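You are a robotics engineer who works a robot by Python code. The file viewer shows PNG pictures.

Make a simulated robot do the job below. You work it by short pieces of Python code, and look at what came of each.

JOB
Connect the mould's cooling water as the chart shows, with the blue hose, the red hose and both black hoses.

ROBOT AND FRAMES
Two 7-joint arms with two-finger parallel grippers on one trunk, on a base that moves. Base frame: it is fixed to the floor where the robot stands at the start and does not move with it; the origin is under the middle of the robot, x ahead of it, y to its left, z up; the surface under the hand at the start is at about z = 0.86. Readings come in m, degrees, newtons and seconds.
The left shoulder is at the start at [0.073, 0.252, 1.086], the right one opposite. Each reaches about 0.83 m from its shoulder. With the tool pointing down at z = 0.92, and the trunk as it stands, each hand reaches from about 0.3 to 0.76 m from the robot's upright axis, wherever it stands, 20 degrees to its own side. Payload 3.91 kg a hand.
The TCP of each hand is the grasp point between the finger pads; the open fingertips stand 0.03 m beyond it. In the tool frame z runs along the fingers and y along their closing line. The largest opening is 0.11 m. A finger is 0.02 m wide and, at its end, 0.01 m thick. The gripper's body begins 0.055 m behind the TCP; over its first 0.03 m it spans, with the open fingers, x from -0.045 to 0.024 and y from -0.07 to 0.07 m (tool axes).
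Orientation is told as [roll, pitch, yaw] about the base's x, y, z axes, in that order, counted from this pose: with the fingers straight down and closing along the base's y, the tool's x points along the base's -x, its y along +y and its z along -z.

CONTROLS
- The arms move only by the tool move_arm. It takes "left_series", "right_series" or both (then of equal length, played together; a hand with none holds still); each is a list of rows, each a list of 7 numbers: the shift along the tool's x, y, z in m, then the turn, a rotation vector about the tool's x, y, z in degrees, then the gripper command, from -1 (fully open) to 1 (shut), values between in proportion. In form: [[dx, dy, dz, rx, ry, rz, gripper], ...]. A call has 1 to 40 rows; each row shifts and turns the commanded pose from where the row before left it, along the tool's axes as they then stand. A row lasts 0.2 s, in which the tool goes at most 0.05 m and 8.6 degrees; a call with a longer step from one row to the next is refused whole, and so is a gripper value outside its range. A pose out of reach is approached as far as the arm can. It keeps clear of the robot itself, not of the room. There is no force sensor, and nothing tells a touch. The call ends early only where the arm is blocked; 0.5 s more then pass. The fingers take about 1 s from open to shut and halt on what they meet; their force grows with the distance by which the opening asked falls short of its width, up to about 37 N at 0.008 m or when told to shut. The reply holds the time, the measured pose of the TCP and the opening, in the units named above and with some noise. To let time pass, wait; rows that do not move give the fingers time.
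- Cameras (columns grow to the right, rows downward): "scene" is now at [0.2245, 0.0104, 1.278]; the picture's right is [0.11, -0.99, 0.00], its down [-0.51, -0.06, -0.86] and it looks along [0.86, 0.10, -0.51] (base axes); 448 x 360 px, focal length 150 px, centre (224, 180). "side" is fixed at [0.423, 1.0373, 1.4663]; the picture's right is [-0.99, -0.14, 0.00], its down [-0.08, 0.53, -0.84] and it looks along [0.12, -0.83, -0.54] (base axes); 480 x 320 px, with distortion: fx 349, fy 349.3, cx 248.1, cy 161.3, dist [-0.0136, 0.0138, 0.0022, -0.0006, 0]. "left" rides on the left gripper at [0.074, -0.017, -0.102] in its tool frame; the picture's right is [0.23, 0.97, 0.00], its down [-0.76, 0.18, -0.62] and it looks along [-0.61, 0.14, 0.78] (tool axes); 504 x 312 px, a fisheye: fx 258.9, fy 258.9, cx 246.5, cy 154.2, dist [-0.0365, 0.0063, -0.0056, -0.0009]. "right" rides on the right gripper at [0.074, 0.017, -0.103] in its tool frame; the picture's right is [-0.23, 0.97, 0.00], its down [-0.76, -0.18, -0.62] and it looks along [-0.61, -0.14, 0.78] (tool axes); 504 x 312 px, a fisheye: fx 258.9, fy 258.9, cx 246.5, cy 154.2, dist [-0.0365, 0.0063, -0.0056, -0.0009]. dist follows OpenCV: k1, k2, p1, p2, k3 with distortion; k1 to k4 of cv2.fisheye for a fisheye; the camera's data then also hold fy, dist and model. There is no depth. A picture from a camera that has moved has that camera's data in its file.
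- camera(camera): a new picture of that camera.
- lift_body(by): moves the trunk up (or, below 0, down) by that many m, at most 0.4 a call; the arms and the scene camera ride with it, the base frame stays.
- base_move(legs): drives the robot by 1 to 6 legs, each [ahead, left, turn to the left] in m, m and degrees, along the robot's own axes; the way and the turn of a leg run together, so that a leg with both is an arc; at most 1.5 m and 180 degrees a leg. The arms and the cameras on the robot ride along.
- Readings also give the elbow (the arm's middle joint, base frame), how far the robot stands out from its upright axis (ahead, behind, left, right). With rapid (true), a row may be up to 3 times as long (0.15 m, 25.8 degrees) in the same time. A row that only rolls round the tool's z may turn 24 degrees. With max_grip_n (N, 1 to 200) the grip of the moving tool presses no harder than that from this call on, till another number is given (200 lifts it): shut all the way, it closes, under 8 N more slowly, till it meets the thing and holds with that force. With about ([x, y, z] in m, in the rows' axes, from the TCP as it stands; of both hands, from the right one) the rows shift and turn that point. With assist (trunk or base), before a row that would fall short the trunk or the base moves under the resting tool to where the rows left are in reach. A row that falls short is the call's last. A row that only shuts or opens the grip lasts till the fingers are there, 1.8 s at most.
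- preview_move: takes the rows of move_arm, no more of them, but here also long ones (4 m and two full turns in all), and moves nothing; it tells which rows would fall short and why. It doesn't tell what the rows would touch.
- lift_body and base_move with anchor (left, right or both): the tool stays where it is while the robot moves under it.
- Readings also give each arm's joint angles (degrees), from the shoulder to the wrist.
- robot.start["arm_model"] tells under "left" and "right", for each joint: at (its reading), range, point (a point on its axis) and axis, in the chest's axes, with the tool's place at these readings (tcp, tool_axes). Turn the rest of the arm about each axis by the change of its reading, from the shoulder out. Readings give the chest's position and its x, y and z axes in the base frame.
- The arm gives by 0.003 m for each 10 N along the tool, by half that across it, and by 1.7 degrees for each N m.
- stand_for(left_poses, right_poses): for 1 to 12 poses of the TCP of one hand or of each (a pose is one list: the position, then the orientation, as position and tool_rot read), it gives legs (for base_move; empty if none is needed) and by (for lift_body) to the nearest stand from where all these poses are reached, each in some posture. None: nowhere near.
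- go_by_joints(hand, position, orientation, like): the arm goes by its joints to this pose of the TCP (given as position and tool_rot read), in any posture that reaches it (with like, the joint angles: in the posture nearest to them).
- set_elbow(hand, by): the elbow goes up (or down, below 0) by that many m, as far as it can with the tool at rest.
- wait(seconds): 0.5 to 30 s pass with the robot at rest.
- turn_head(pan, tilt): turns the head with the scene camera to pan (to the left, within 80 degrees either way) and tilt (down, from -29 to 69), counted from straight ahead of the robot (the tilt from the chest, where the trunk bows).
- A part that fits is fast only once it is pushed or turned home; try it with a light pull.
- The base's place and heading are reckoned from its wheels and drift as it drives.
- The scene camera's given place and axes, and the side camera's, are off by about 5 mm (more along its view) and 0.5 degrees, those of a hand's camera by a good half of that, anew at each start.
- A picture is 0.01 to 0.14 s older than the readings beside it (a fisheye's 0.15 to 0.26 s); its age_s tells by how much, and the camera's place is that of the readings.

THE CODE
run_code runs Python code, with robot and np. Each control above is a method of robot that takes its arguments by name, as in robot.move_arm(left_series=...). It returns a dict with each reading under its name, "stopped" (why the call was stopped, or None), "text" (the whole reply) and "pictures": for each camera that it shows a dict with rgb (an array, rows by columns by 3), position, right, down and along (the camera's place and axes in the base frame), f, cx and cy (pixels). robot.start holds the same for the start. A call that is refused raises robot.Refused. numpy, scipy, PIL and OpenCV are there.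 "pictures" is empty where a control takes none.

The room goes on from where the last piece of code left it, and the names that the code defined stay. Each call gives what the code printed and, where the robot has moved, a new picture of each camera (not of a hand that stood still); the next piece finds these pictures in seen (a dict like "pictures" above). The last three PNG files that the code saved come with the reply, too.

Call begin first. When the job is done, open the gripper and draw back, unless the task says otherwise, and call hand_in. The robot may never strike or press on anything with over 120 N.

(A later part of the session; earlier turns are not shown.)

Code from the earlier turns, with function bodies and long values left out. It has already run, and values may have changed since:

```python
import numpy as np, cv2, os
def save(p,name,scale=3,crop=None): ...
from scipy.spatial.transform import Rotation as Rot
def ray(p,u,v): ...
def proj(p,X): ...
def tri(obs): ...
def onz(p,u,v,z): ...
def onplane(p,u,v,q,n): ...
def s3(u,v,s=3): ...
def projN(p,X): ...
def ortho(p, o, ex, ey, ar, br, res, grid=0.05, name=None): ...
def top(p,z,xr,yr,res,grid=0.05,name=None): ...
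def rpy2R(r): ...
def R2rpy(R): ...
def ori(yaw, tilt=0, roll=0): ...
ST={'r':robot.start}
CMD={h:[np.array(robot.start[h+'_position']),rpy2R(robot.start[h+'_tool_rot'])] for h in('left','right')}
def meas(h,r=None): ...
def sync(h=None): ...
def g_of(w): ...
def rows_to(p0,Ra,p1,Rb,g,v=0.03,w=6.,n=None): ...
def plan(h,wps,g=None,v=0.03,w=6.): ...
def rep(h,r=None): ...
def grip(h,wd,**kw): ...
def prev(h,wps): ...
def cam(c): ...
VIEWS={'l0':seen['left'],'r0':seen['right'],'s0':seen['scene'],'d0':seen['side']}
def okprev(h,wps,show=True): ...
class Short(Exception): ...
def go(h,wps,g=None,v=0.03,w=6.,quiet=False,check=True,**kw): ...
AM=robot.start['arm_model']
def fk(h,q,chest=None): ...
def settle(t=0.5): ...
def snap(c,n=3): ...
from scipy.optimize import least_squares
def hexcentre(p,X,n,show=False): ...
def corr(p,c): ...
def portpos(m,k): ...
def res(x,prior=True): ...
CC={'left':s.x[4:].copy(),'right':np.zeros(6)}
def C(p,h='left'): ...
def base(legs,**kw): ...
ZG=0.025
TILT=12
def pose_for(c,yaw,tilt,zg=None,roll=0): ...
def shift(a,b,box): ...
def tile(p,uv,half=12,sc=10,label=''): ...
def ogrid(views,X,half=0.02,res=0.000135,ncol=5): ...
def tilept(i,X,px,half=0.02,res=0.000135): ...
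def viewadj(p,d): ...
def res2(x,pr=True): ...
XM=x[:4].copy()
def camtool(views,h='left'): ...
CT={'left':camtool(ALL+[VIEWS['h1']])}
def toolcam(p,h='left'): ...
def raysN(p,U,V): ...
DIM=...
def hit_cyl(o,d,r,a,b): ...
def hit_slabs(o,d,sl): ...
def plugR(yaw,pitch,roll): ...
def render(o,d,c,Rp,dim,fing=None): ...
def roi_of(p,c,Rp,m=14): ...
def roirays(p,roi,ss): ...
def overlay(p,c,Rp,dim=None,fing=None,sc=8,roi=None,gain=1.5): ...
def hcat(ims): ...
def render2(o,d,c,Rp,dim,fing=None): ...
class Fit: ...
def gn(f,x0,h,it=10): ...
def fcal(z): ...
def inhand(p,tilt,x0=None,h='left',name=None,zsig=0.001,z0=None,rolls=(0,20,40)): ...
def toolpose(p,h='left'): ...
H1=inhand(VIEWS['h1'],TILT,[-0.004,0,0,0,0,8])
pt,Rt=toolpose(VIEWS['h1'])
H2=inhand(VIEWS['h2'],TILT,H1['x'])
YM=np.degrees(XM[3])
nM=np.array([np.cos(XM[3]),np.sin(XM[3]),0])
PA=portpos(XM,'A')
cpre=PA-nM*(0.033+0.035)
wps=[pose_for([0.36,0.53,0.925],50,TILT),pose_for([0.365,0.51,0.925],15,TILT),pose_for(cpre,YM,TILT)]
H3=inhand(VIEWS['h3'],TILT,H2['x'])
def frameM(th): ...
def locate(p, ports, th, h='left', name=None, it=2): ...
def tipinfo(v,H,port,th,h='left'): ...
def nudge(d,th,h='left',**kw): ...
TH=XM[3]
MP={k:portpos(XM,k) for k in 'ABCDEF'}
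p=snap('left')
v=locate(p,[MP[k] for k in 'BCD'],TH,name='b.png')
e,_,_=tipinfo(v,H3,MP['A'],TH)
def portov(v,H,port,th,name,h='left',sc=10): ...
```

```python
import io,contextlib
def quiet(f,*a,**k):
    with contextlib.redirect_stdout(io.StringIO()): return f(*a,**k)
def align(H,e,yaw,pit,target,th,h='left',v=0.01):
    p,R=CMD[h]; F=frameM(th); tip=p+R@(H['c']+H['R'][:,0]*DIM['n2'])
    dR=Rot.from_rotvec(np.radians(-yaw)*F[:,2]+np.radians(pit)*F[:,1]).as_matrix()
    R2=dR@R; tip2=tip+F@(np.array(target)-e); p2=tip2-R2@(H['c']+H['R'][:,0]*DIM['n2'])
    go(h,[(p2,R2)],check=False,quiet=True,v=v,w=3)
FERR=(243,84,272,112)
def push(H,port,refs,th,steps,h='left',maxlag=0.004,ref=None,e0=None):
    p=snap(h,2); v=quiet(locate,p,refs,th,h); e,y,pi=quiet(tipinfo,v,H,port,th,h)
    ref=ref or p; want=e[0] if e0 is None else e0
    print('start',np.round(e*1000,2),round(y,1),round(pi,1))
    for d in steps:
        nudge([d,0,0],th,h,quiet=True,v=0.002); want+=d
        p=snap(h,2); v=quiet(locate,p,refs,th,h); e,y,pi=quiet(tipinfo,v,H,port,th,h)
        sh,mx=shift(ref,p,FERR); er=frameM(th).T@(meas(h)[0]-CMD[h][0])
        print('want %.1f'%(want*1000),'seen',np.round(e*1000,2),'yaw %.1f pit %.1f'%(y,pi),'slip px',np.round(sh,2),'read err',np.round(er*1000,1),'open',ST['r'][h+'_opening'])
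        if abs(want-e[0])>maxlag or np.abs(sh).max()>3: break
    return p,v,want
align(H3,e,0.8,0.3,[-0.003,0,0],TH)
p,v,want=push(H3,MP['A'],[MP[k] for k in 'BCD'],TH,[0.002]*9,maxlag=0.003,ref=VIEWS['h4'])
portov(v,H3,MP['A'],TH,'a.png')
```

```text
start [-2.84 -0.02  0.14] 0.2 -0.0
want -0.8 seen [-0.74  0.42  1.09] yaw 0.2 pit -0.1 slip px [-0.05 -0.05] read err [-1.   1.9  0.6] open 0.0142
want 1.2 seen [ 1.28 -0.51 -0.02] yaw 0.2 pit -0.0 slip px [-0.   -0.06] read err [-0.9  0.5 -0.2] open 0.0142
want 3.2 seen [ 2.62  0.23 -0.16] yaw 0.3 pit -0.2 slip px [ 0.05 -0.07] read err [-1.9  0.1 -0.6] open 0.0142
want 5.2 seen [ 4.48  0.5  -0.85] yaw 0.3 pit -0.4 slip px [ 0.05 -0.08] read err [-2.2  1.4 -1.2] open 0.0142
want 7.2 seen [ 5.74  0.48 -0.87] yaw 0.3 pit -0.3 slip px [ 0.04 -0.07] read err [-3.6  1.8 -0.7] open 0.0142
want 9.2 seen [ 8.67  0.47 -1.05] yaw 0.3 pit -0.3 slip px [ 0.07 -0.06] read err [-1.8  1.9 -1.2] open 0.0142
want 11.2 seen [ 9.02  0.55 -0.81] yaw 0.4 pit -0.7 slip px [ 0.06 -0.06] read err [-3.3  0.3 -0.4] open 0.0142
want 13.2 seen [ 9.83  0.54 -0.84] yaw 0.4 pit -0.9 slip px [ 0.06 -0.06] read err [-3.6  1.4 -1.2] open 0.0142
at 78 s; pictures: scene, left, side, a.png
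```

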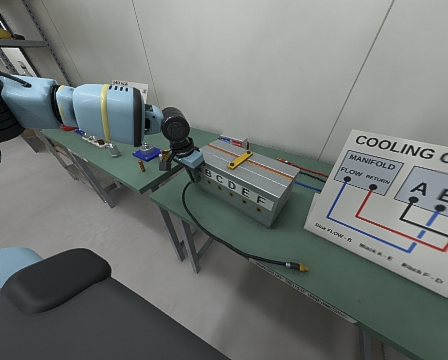

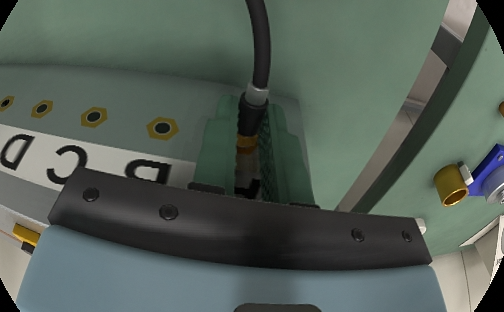

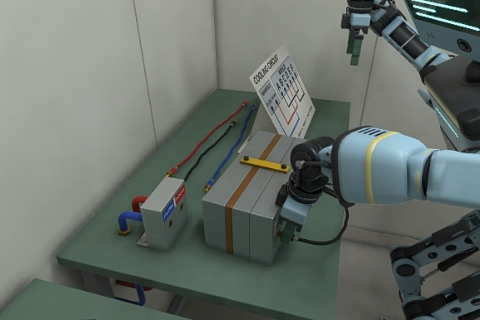

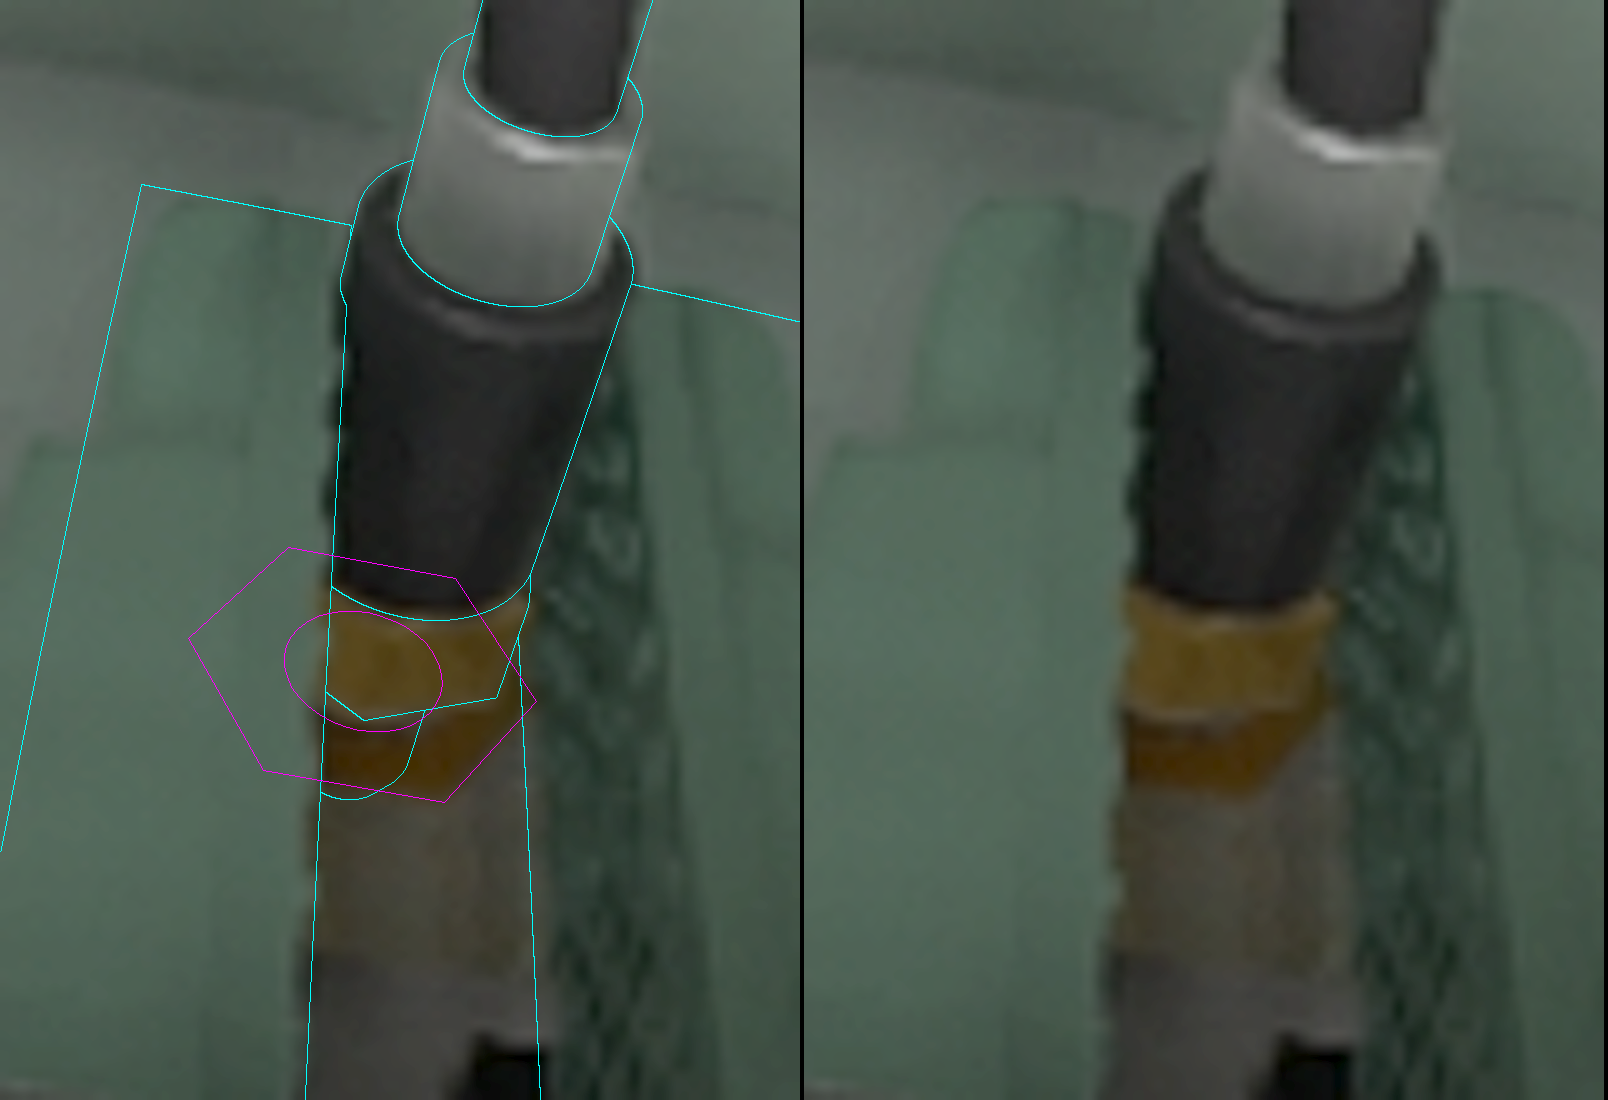

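```python
p,v,want=push(H3,MP['A'],[MP[k] for k in 'BCD'],TH,[0.0015]*5,maxlag=0.0065,ref=VIEWS['h4'],e0=want)
portov(v,H3,MP['A'],TH,'a.png')
```

```text
start [ 9.87  0.52 -0.86] 0.4 -0.9
want 14.7 seen [10.43  0.48 -1.04] yaw 0.4 pit -1.0 slip px [ 0.05 -0.05] read err [-4.6  1.4 -1.1] open 0.0142
want 16.2 seen [11.16  0.51 -0.99] yaw 0.4 pit -1.2 slip px [ 0.07 -0.05] read err [-6.7  1.6 -1.1] open 0.0142
want 17.7 seen [14.61  0.41 -1.24] yaw 0.3 pit -0.8 slip px [ 0.07 -0.06] read err [-4.4  2.   0. ] open 0.0142
want 19.2 seen [15.1   0.48 -0.99] yaw 0.4 pit -0.8 slip px [ 0.06 -0.07] read err [-5.4  0.4 -0.7] open 0.0142
want 20.7 seen [15.14  0.48 -0.99] yaw 0.4 pit -0.8 slip px [ 0.1  -0.08] read err [-6.8  0.3 -0.6] open 0.0142
at 83 s; pictures: scene, left, side, a.png
```

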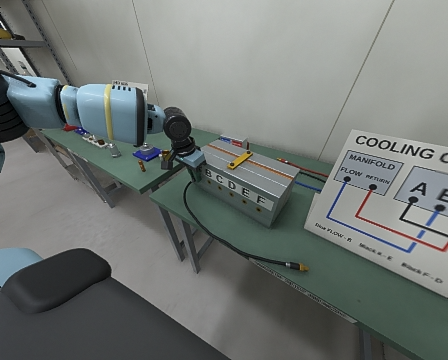

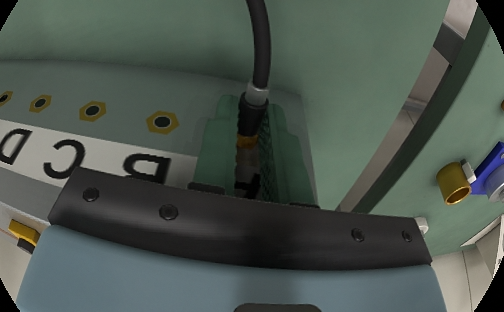

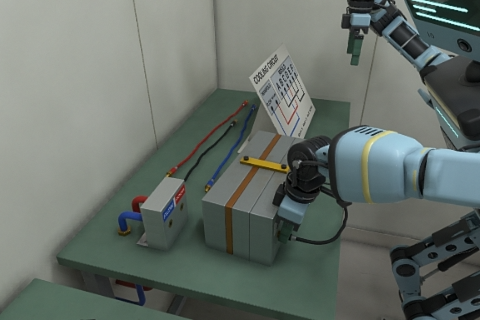

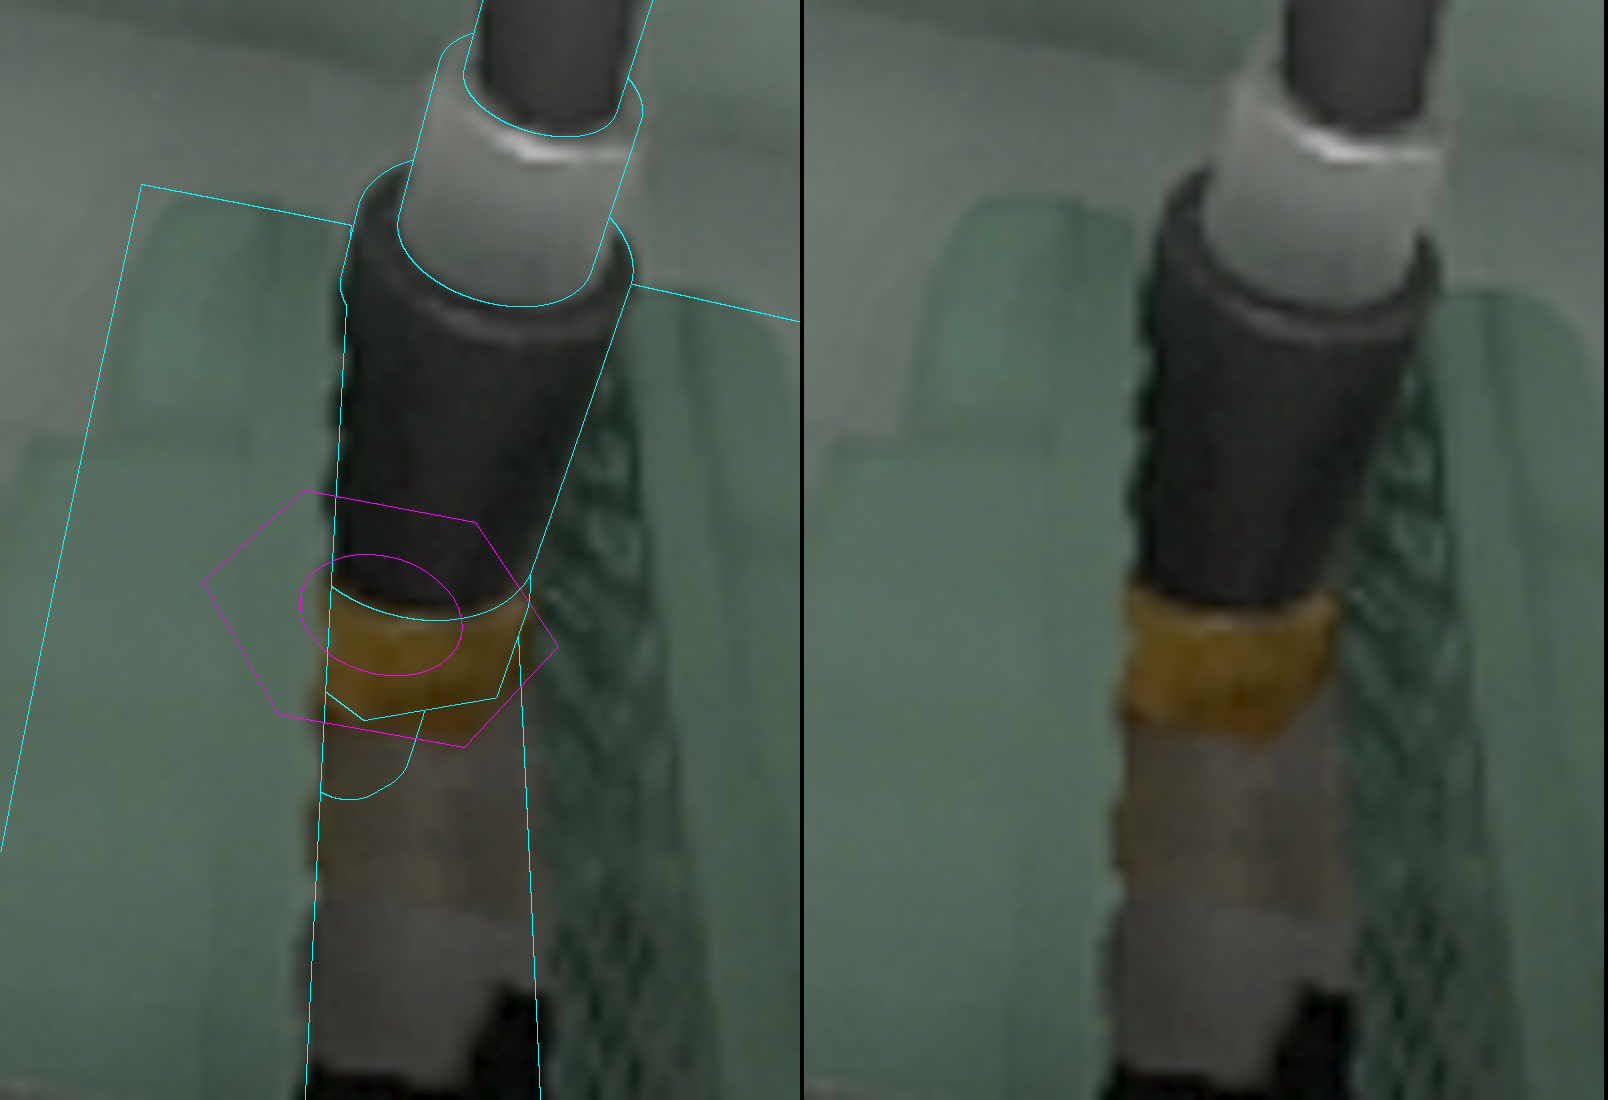

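```python
p,v,want=push(H3,MP['A'],[MP[k] for k in 'BCD'],TH,[-0.003,-0.0025,-0.0012,-0.0012],maxlag=0.0065,ref=VIEWS['h4'],e0=want)
```

```text
start [15.15  0.47 -1.  ] 0.4 -0.8
want 17.7 seen [15.28  0.45 -1.08] yaw 0.4 pit -0.7 slip px [ 0.11 -0.05] read err [-3.9  0.3 -0.7] open 0.0142
want 15.2 seen [15.16  0.48 -0.99] yaw 0.3 pit -0.4 slip px [ 0.08 -0.07] read err [-1.5  0.4 -0.9] open 0.0142
want 14.0 seen [15.17  0.51 -0.88] yaw 0.2 pit -0.2 slip px [ 0.1  -0.07] read err [-0.4  0.5 -1. ] open 0.0142
want 12.8 seen [15.05  0.54 -0.77] yaw 0.3 pit -0.0 slip px [ 0.11 -0.07] read err [ 0.7  0.4 -1. ] open 0.0142
at 88 s; pictures: scene, side
```

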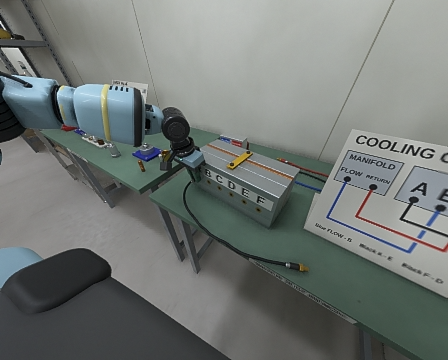

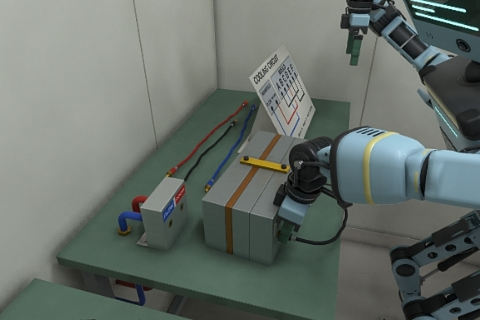

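```python
nudge([0.0022,0,0],TH,quiet=True)
grip('left',0.032)
nudge([-0.006,0,0.035],TH,v=0.015,quiet=True); p=snap('left'); VIEWS['A_in']=p; save(p,'a.png',8,(190,40,310,150))
nudge([-0.03,0,0.06],TH,v=0.02)
s_=snap('scene'); top(s_,0.8675,(0.15,0.5),(-0.05,0.6),0.0005,0.05,'b.png')
d=snap('side'); top(d,0.8675,(0.15,0.5),(-0.05,0.6),0.0005,0.05,'c.png');
```

```text
left t 88.8 p [0.4162 0.4838 0.945 ] rpy [-0.2, -11.8, -14.9] open 0.0325 err mm [1.  0.8 0.1] deg [-0.2 -0.   0.2] J [-21.1, 131.9, 44.6, 101.6, 106.6, -61.0, 27.3] elb [0.1353, 0.6644, 1.2174]  
left t 91.6 p [0.3812 0.4917 1.041 ] rpy [-0.3, -11.9, -14.9] open 0.0325 err mm [ 0.9 -0.2  1.1] deg [-0.3 -0.1  0.2] J [-8.4, 127.9, 46.7, 104.9, 112.9, -73.0, 25.8] elb [0.0893, 0.6768, 1.2444]
at 93 s; pictures: scene, left, side, a.png, b.png, c.png
```

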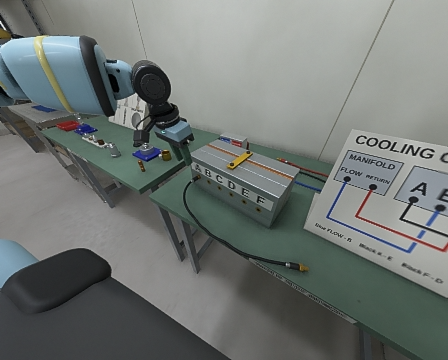

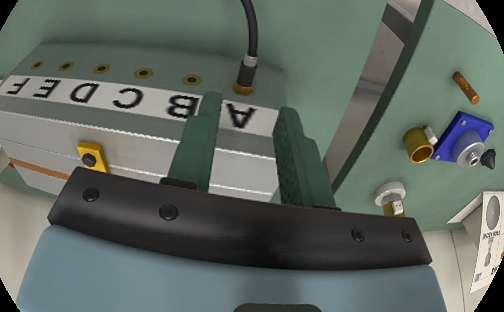

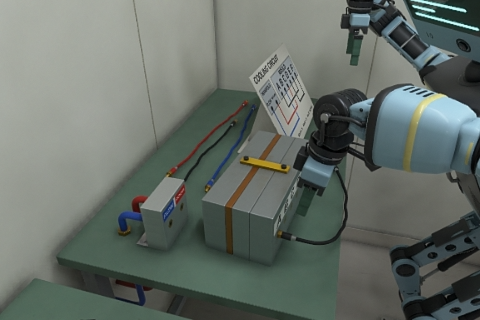

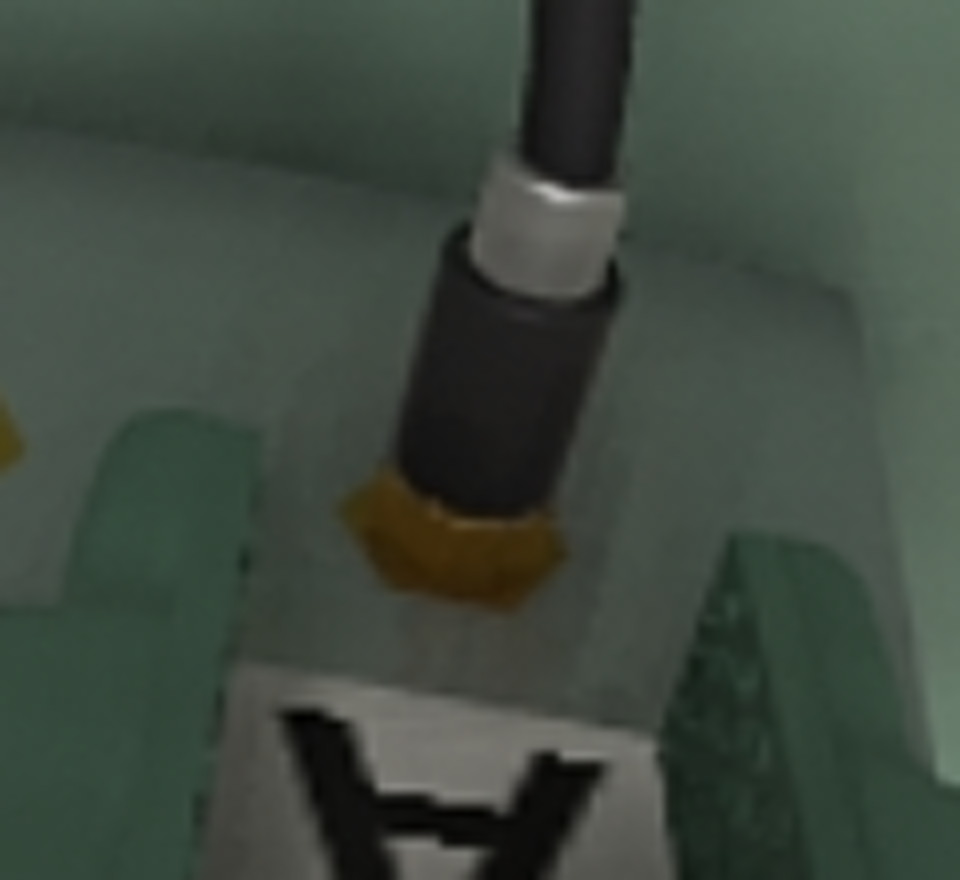

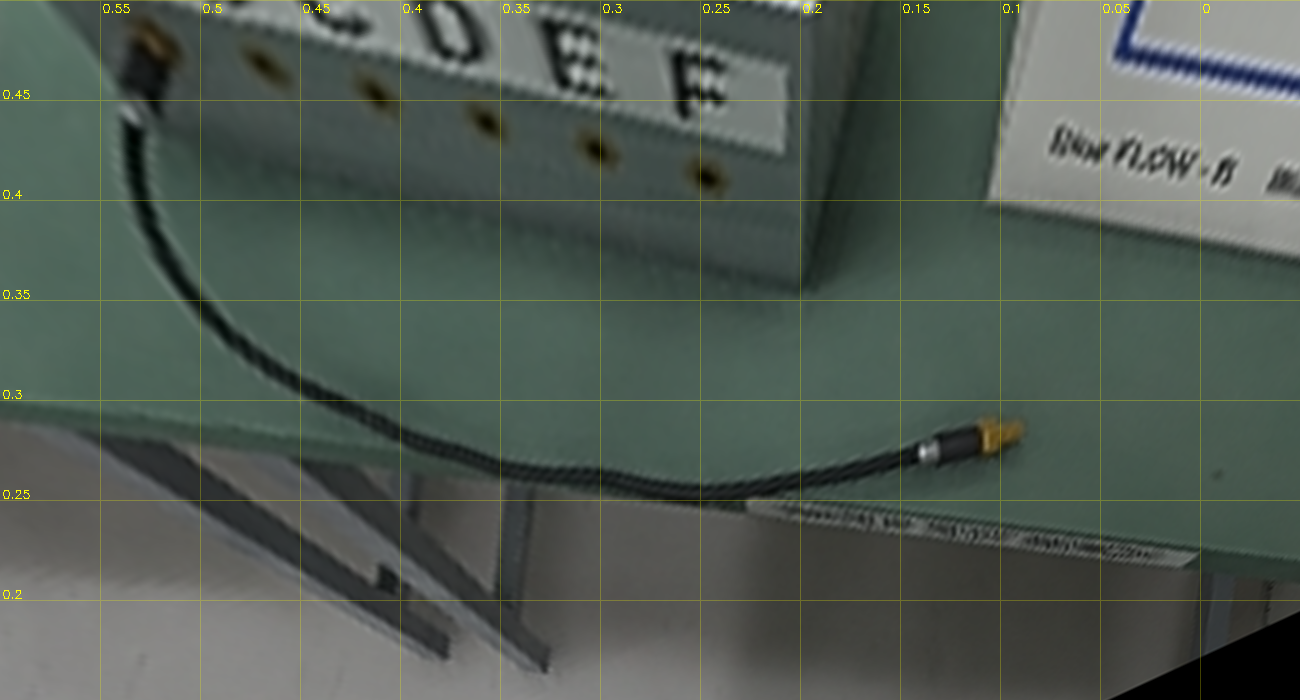

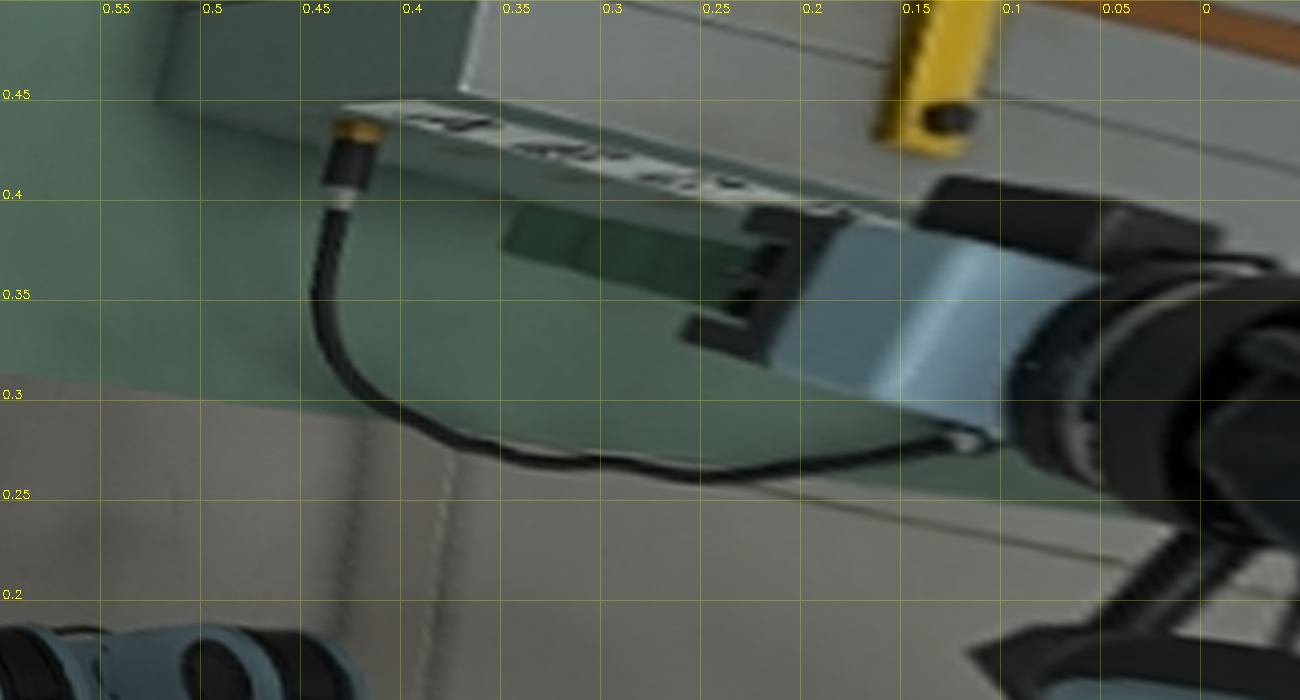

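```python
c=np.array([0.283,0.113,0.867])
w1=[([0.29,0.40,1.06],ori(-40,TILT)),pose_for(c+[0,0.05,0.12],-77,TILT),pose_for(c+[0,0,0.04],-77,TILT)]
w2=[pose_for(c,-77,TILT),pose_for(c+[0,0,0.055],-77,TILT),pose_for([0.29,0.22,0.925],-45,TILT),pose_for(MP['E']-nM*0.06,YM,TILT),pose_for(MP['E']-nM*0.01,YM,TILT)]
print(okprev('left',w1),okprev('left',w1+w2))
```

```text
PREVIEW 7 rows: left hand would fall short: row 5, 6, 7 (row 5: joint 2 at its end (1 is at the shoulder); short by 0.081 m and 13.0 degrees; another posture of the arm reaches the last pose; with assist the robot looks for a place from which the rows are in reach)
PREVIEW 16 rows: left hand would fall short: row 5, 6, 7, 8, 9, 10, 11, 12, 13 (row 5: joint 2 at its end (1 is at the shoulder); short by 0.081 m and 13.0 degrees; another posture of the arm reaches the last pose; with assist the robot looks for a place from which the rows are in reach)
False False
at 93 s; pictures: scene, side
```

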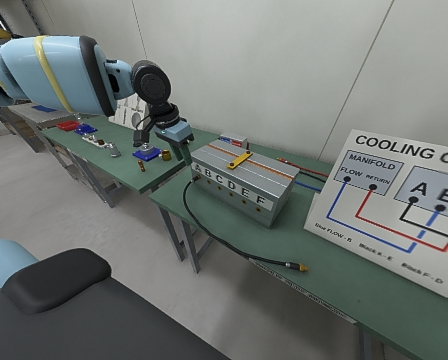

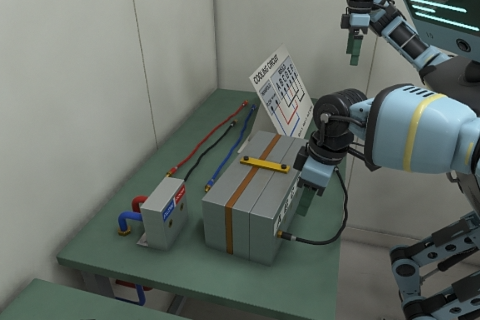

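```python
def chest_at(bx,by,hd,dz=0):
    Rz=Rot.from_euler('z',hd,degrees=True).as_matrix()
    return np.array([bx,by,0])+Rz@np.array([0.0565,0,1.096+dz]), Rz@np.array([[0.8595,0,-0.5112],[0,1,0],[0.5112,0,0.8595]]).T
def ik(h,p,R,q0,chest=None,ez=None):
    rg=np.array(AM[h]['range'])
    def f(q):
        a,B,pts=fk(h,q,chest); r=np.r_[(a-p)*100,Rot.from_matrix(B@R.T).as_rotvec()*30,(q-q0)*1e-4]
        return r if ez is None else np.r_[r,(pts[3][2]-ez)*10]
    s=least_squares(f,np.clip(q0,rg[:,0]+.01,rg[:,1]-.01),bounds=(rg[:,0],rg[:,1]),max_nfev=60)
    return s.x,np.linalg.norm(s.fun[:6]),fk(h,s.x,chest)[2]
q=np.array(ST['r']['left_joint angles'])
for nm,(p_,R_) in {'grasp':pose_for(c,-77,TILT),'E':pose_for(MP['E']-nM*0.02,YM,TILT)}.items():
    for ez in (1.25,1.2,1.15,1.1,1.05,1.0):
        qq,e,pts=ik('left',p_,R_,q,ez=ez); print(nm,ez,np.round(qq),round(e,2),pts[3])
```

```text
grasp 1.25 [-61. 147.  89. 123.  84. -67.  13.] 10.48 [0.2295 0.5853 1.0761]
grasp 1.2 [-62. 147.  89. 123.  84. -68.  13.] 10.47 [0.2294 0.5853 1.0744]
grasp 1.15 [-62. 147.  89. 123.  83. -68.  13.] 10.47 [0.2293 0.5853 1.0726]
grasp 1.1 [-62. 147.  90. 123.  83. -68.  13.] 10.47 [0.2292 0.5853 1.0709]
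grasp 1.05 [-63. 147.  90. 123.  83. -68.  13.] 10.47 [0.2291 0.5853 1.0692]
grasp 1.0 [-63. 147.  90. 123.  83. -69.  13.] 10.47 [0.229  0.5853 1.0675]
E 1.25 [-36. 147.  70. 112.  95. -71.  63.] 0.17 [0.2088 0.5869 1.1931]
E 1.2 [-37. 147.  71. 112.  94. -72.  63.] 0.04 [0.2105 0.5867 1.1889]
E 1.15 [-46. 145.  82. 112.  89. -80.  63.] 0.0 [0.2177 0.5942 1.15  ]
E 1.1 [-57. 145.  95. 112.  83. -90.  62.] 0.0 [0.2238 0.5953 1.1   ]
E 1.05 [-66. 146. 106. 112.  79. -98.  61.] 0.0 [0.2264 0.5892 1.0603]
E 1.0 [-66. 146. 106. 112.  79. -98.  61.] 0.01 [0.2264 0.5892 1.0603]
at 93 s; pictures: none, as the robot has not moved
```

```python
go('left',[([0.27,0.58,1.12],ori(-14,0))])
poses=[([0.27,0.10,1.08],ori(-7,0)),([0.29,0.26,1.03],ori(-14,0)),([0.32,0.29,0.96],ori(-14,15)),([0.30,0.21,0.96],ori(20,15)),([0.32,0.32,0.97],ori(-45,12)),([0.30,0.28,0.99],ori(-14,10,20))]
print(okprev('right',poses))
CALR=[]
for i,q in enumerate(poses):
    try:
        go('right',[q],g=-1.); 
        if i: CALR.append(snap('right'))
    except Short as e: print(e)
im=np.vstack([np.hstack([CALR[i]['rgb'] if i<len(CALR) else CALR[0]['rgb']*0 for i in (j,j+1)]) for j in (0,2,4)])
save(im,'a.png',1.5)
```

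```text
left t 94.3 p [0.2694 0.5808 1.1206] rpy [-0.3, -0.3, -13.7] open 0.0325 err mm [-0.6  0.8  0.6] deg [-0.4 -0.2  0.3] J [9.8, 114.0, 45.5, 106.8, 119.0, -103.2, 20.3] elb [0.0093, 0.7231, 1.2226]  
PREVIEW 19 rows: right hand would fall short: row 15, 16 (row 15: the arm would meet the robot's body; short by 0.006 m and 3.0 degrees; another posture of the arm reaches the last pose; with assist the robot looks for a place from which the rows are in reach)
False
right t 96.5 p [0.2699 0.1013 1.0799] rpy [0.2, -0.3, -7.2] open 0.1101 err mm [-0.1  1.3 -0.1] deg [ 0.2 -0.3 -0.2] J [146.5, 27.0, -86.6, 109.1, -63.4, 96.1, -88.5] elb [0.2123, -0.1971, 1.2225]  
right t 98.4 p [0.2925 0.2592 1.0301] rpy [0.2, 0.0, -14.0] open 0.1101 err mm [ 2.5 -0.8  0.1] deg [ 0.2 -0.  -0. ] J [142.6, 0.2, -91.4, 86.7, -68.3, 89.9, -79.7] elb [0.2429, -0.0487, 1.2094]  
right t 100.0 p [0.3226 0.2889 0.9605] rpy [0.2, -14.8, -14.3] open 0.1101 err mm [ 2.6 -1.1  0.5] deg [ 0.2  0.1 -0.2] J [141.2, -7.4, -101.2, 86.1, -83.0, 82.0, -74.1] elb [0.2436, -0.0018, 1.1958]  
right t 102.2 p [0.3014 0.21   0.9601] rpy [-0.3, -15.0, 20.0] open 0.1101 err mm [1.4 0.  0.1] deg [-0.3 -0.1 -0.1] J [141.4, 11.2, -100.2, 108.9, -87.5, 74.7, -102.5] elb [0.2462, -0.1106, 1.1954]  
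PREVIEW 5 rows: right hand would fall short: row 5 (row 5: the arm would meet the robot's body; short by 0.01 m and 6.0 degrees; the last pose is in reach with the trunk moved by 0.05 m; with assist the robot looks for a place from which the rows are in reach)
not in reach
right t 104.4 p [0.3007 0.2799 0.9906] rpy [20.2, -10.1, -14.1] open 0.1101 err mm [ 0.7 -0.1  0.6] deg [ 0.2 -0.1 -0.1] J [139.5, 6.6, -94.6, 103.2, -89.0, 67.9, -68.8] elb [0.2532, -0.0809, 1.1907]
at 105 s; pictures: scene, right, left, side, a.png
```

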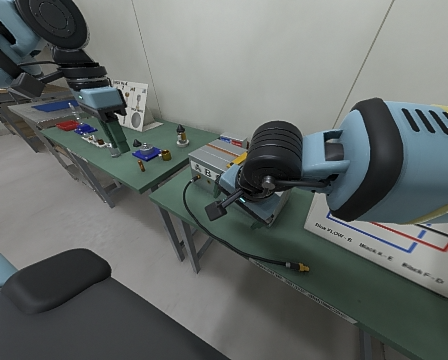

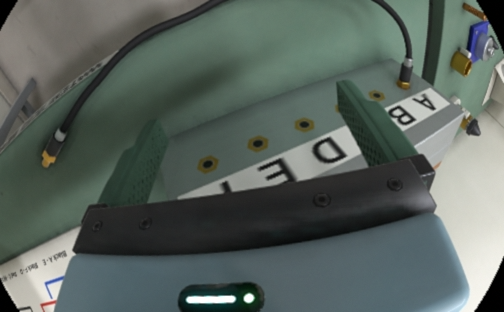

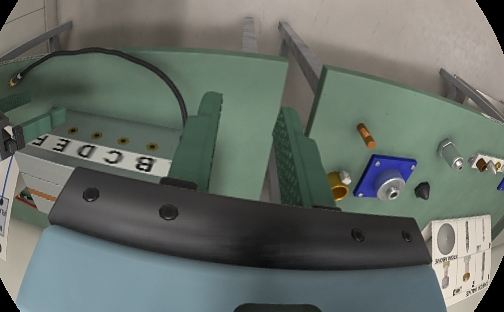

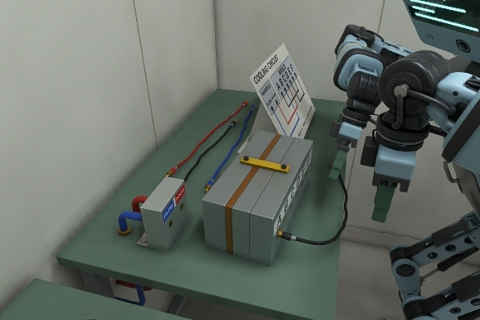

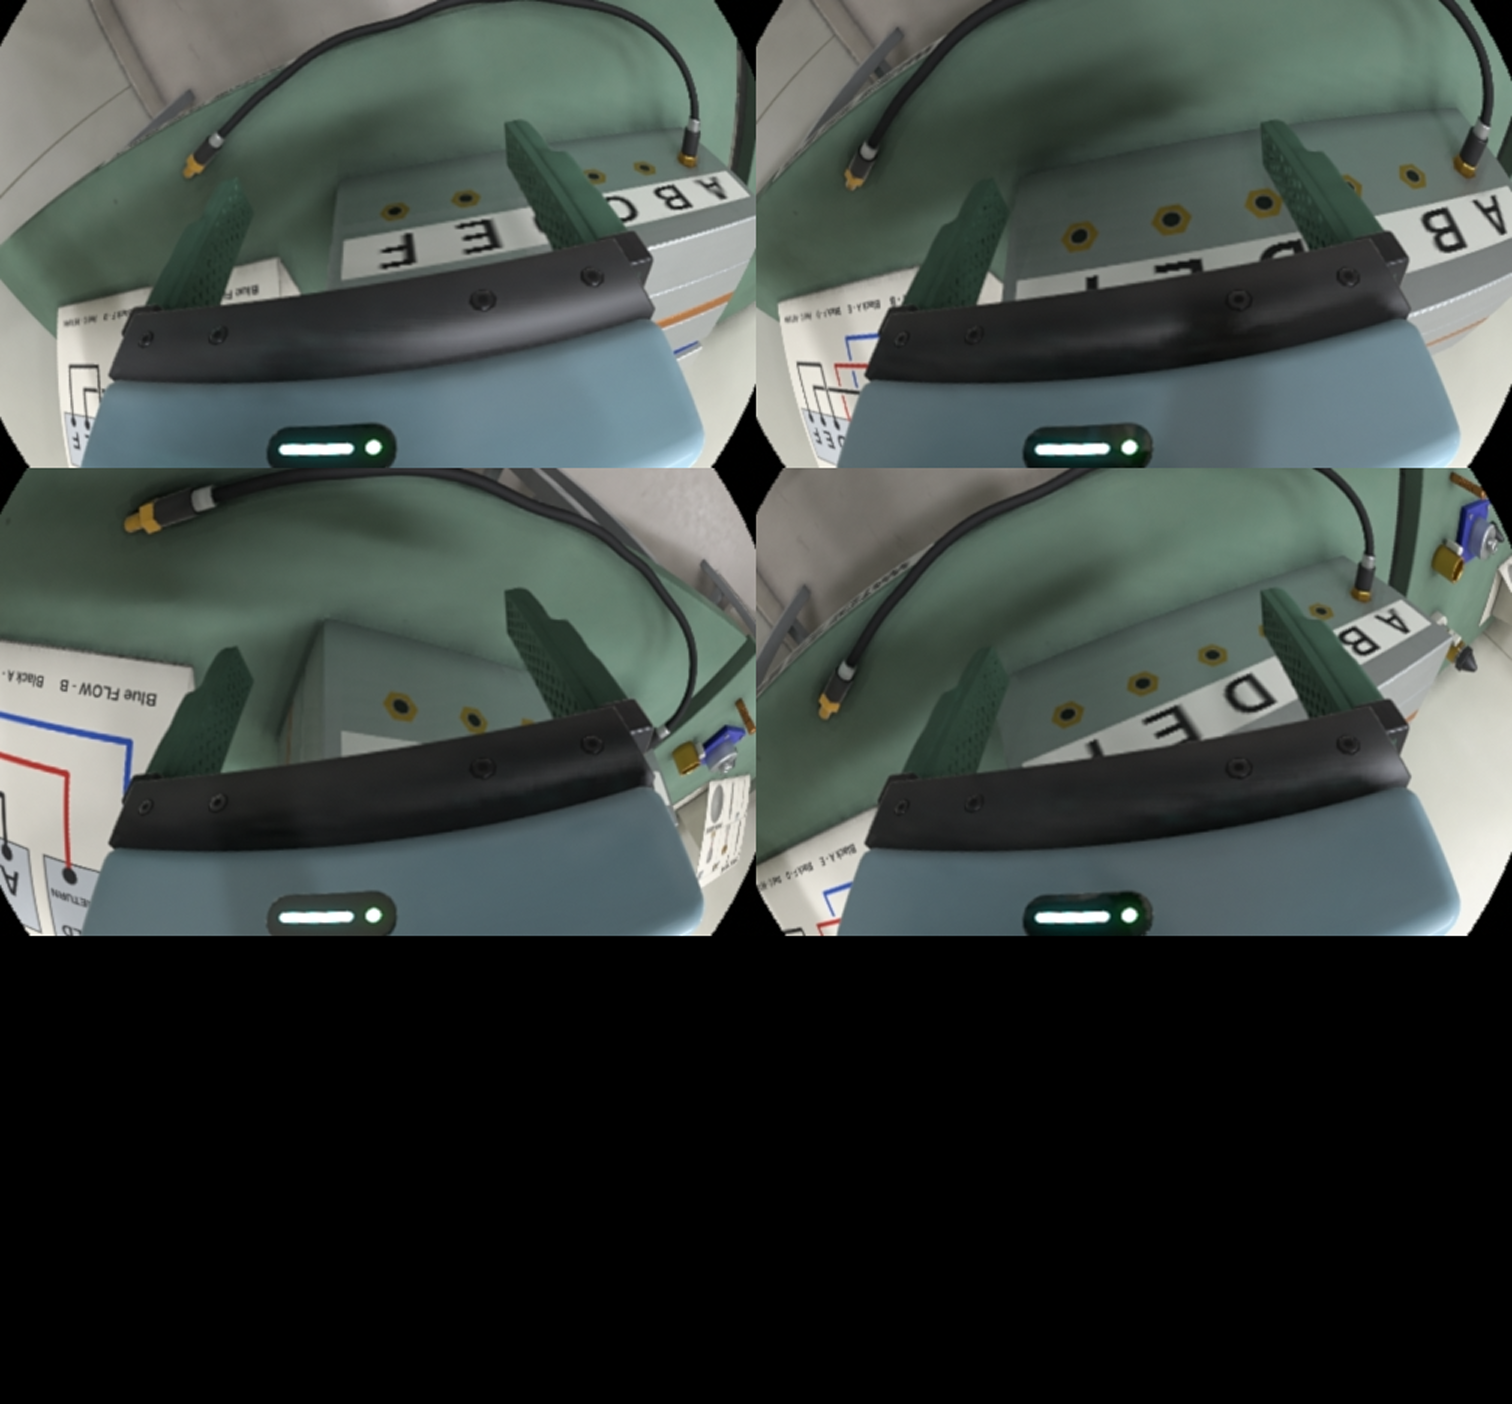

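```python
vis={0:'BEF',1:'BEF',2:'EF',3:'BDEF'}
for it in range(2):
    OR=[]
    for i,ks in vis.items():
        for k in ks:
            uv,ar,im=hexcentre(C(CALR[i],'right'),MP[k],nM); OR.append((i,k,uv,ar))
    def res3(x,pr=True):
        dv=x[6:].reshape(-1,6); V=[viewadj(corr(p,x[:6]),d) for p,d in zip(CALR,dv)]
        r=np.concatenate([(proj(V[i],MP[k])-uv)/0.2 for i,k,uv,ar in OR])
        return np.r_[r,x[:3]/0.003,x[3:6]/np.radians(0.3),(dv[:,:3]/0.0007).ravel(),(dv[:,3:]/np.radians(0.1)).ravel()] if pr else r
    s=least_squares(res3,np.r_[CC['right'],np.zeros(24)],x_scale=0.001); CC['right']=s.x[:6].copy()
print([round(o[3]) for o in OR]); print(s.x[:3]*1000,np.degrees(s.x[3:6]),np.sqrt((res3(s.x,False)**2).mean())*0.2); print(np.round(s.x[6:].reshape(-1,6)*[1000,1000,1000,57.3,57.3,57.3],2))
CT['right']=camtool(CALR,'right'); print(CT['right'])
save(hcat([top(C(p,'right'),0.8675,(0.25,0.32),(0.07,0.16),0.0002,0.01) for p in CALR[:3]]),'b.png',1)
c=np.array([0.283,0.113,0.867])
go('right',[([0.27,0.2,1.0],ori(-35,TILT)),pose_for(c+[0,0,0.045],-77,TILT)],g=g_of(0.045))
p=snap('right'); VIEWS['g4']=p
top(C(p,'right'),0.8675,(0.24,0.33),(0.06,0.17),0.00012,0.01,'a.png');
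```

```text
[318, 321, 319, 312, 304, 309, 312, 312, 330, 318, 310, 310]
[ 2.5517  1.6911 -4.0961] [-0.0639 -0.1052 -0.0359] 0.06534929164699768
[[ 0.23  0.38  0.07  0.04 -0.02  0.  ]
 [-0.65 -0.56  0.7  -0.05 -0.01 -0.03]
 [ 0.04  0.16 -0.01 -0.02  0.01  0.03]
 [ 0.23  0.44 -0.45  0.01  0.02 -0.01]]
(array([ 0.0752,  0.0193, -0.1066]), array([[-0.2284, -0.7598, -0.6087],
       [ 0.9736, -0.1771, -0.1443],
       [ 0.0018, -0.6255,  0.7802]]), array([0.0002, 0.0004, 0.0008]))
right t 107.9 p [0.2821 0.1181 0.9372] rpy [0.1, -11.8, -77.3] open 0.0452 err mm [0.3 0.  0.7] deg [ 0.2 -0.1 -0.3] J [144.6, 15.7, -108.8, 111.0, -74.7, 82.9, -13.5] elb [0.2394, -0.1358, 1.2133]
at 108 s; pictures: scene, right, side, b.png, a.png
```

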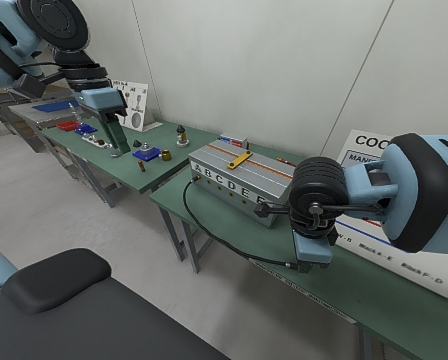

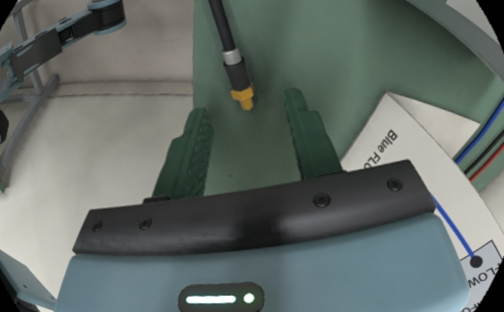

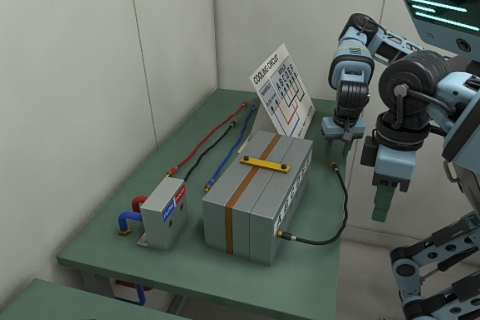

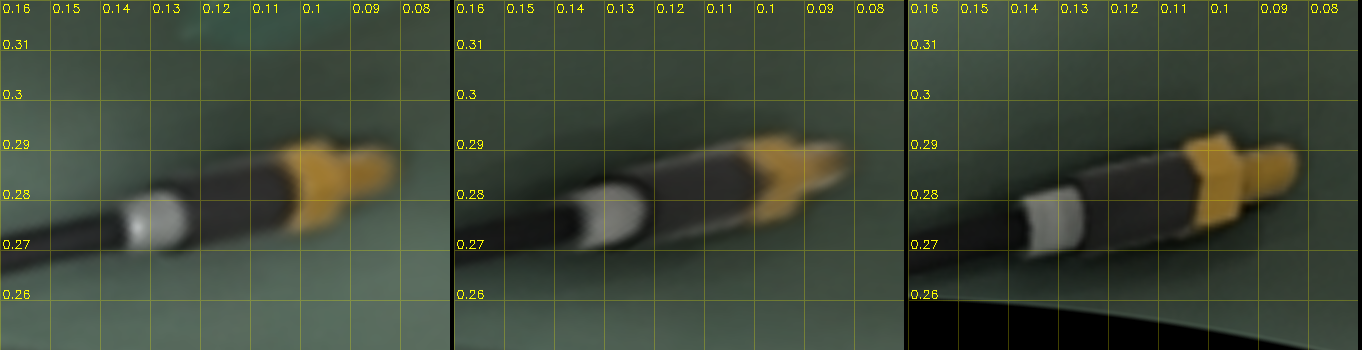

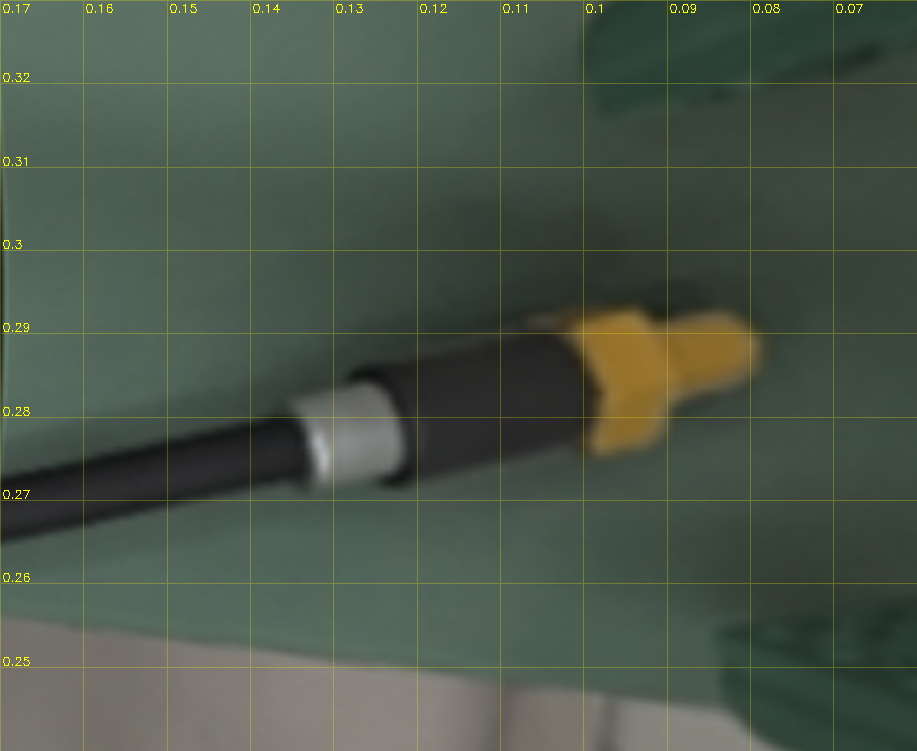

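```python
def ontable(p,h,c,yaw,z=0.8675,search=0.006,pitch=0):
    q=C(p,h); c=np.array([c[0],c[1],z]); F=Fit(q,c,plugR(yaw,pitch,0))
    f=lambda x,b=0.7:F.res(np.array([x[0],x[1],z]),plugR(x[2],pitch,x[3]),DIM,b)
    ax=plugR(yaw,0,0)
    cand=[np.r_[(c+ax[:,0]*a+ax[:,1]*b)[:2],yaw,0] for a in np.arange(-search,search+1e-6,0.002) for b in np.arange(-search,search+1e-6,0.002)]
    x=min(cand,key=lambda x:(f(x,1.2)**2).sum())
    F=Fit(q,np.r_[x[:2],z],plugR(yaw,pitch,0))
    x=min([np.r_[x[:2],yaw+dy,r] for r in (0,15,30,45) for dy in(-6,-3,0,3,6)],key=lambda x:(f(x)**2).sum())
    x,cst=gn(f,x,np.array([0.0002,0.0002,0.5,3]),10)
    c=np.r_[x[:2],z]; print('plug on table',c,'yaw %.1f roll %.0f cost %d'%(x[2],x[3],cst))
    return c,x[2],x[3],overlay(q,c,plugR(x[2],pitch,x[3]))
c,yw,rl,im0=ontable(VIEWS['g4'],'right',[0.281,0.114],-77)
go('right',[pose_for(c+[0,0,0.008],yw,TILT)],v=0.015)
p=snap('right'); VIEWS['g5']=p; c2,yw2,rl,im1=ontable(p,'right',c,yw,search=0.002)
pt,Rt=toolpose(p,'right'); print('tool by cam',pt,'cmd',CMD['right'][0])
save(hcat([im0,im1]),'a.png',1)
```

```text
plug on table [0.2811 0.1145 0.8675] yaw -77.2 roll 1 cost 1012
right t 109.5 p [0.2798 0.1201 0.9006] rpy [-0.1, -12.0, -77.4] open 0.0452 err mm [-0.2  0.5  0.6] deg [-0.   0.1 -0.2] J [142.1, 14.1, -112.0, 111.6, -78.2, 79.4, -11.4] elb [0.2462, -0.1267, 1.1932]  
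plug on table [0.2822 0.1144 0.8675] yaw -77.1 roll 3 cost 1480
tool by cam [0.2811 0.1197 0.9003] cmd [0.28   0.1196 0.9   ]
at 110 s; pictures: scene, right, side, a.png
```

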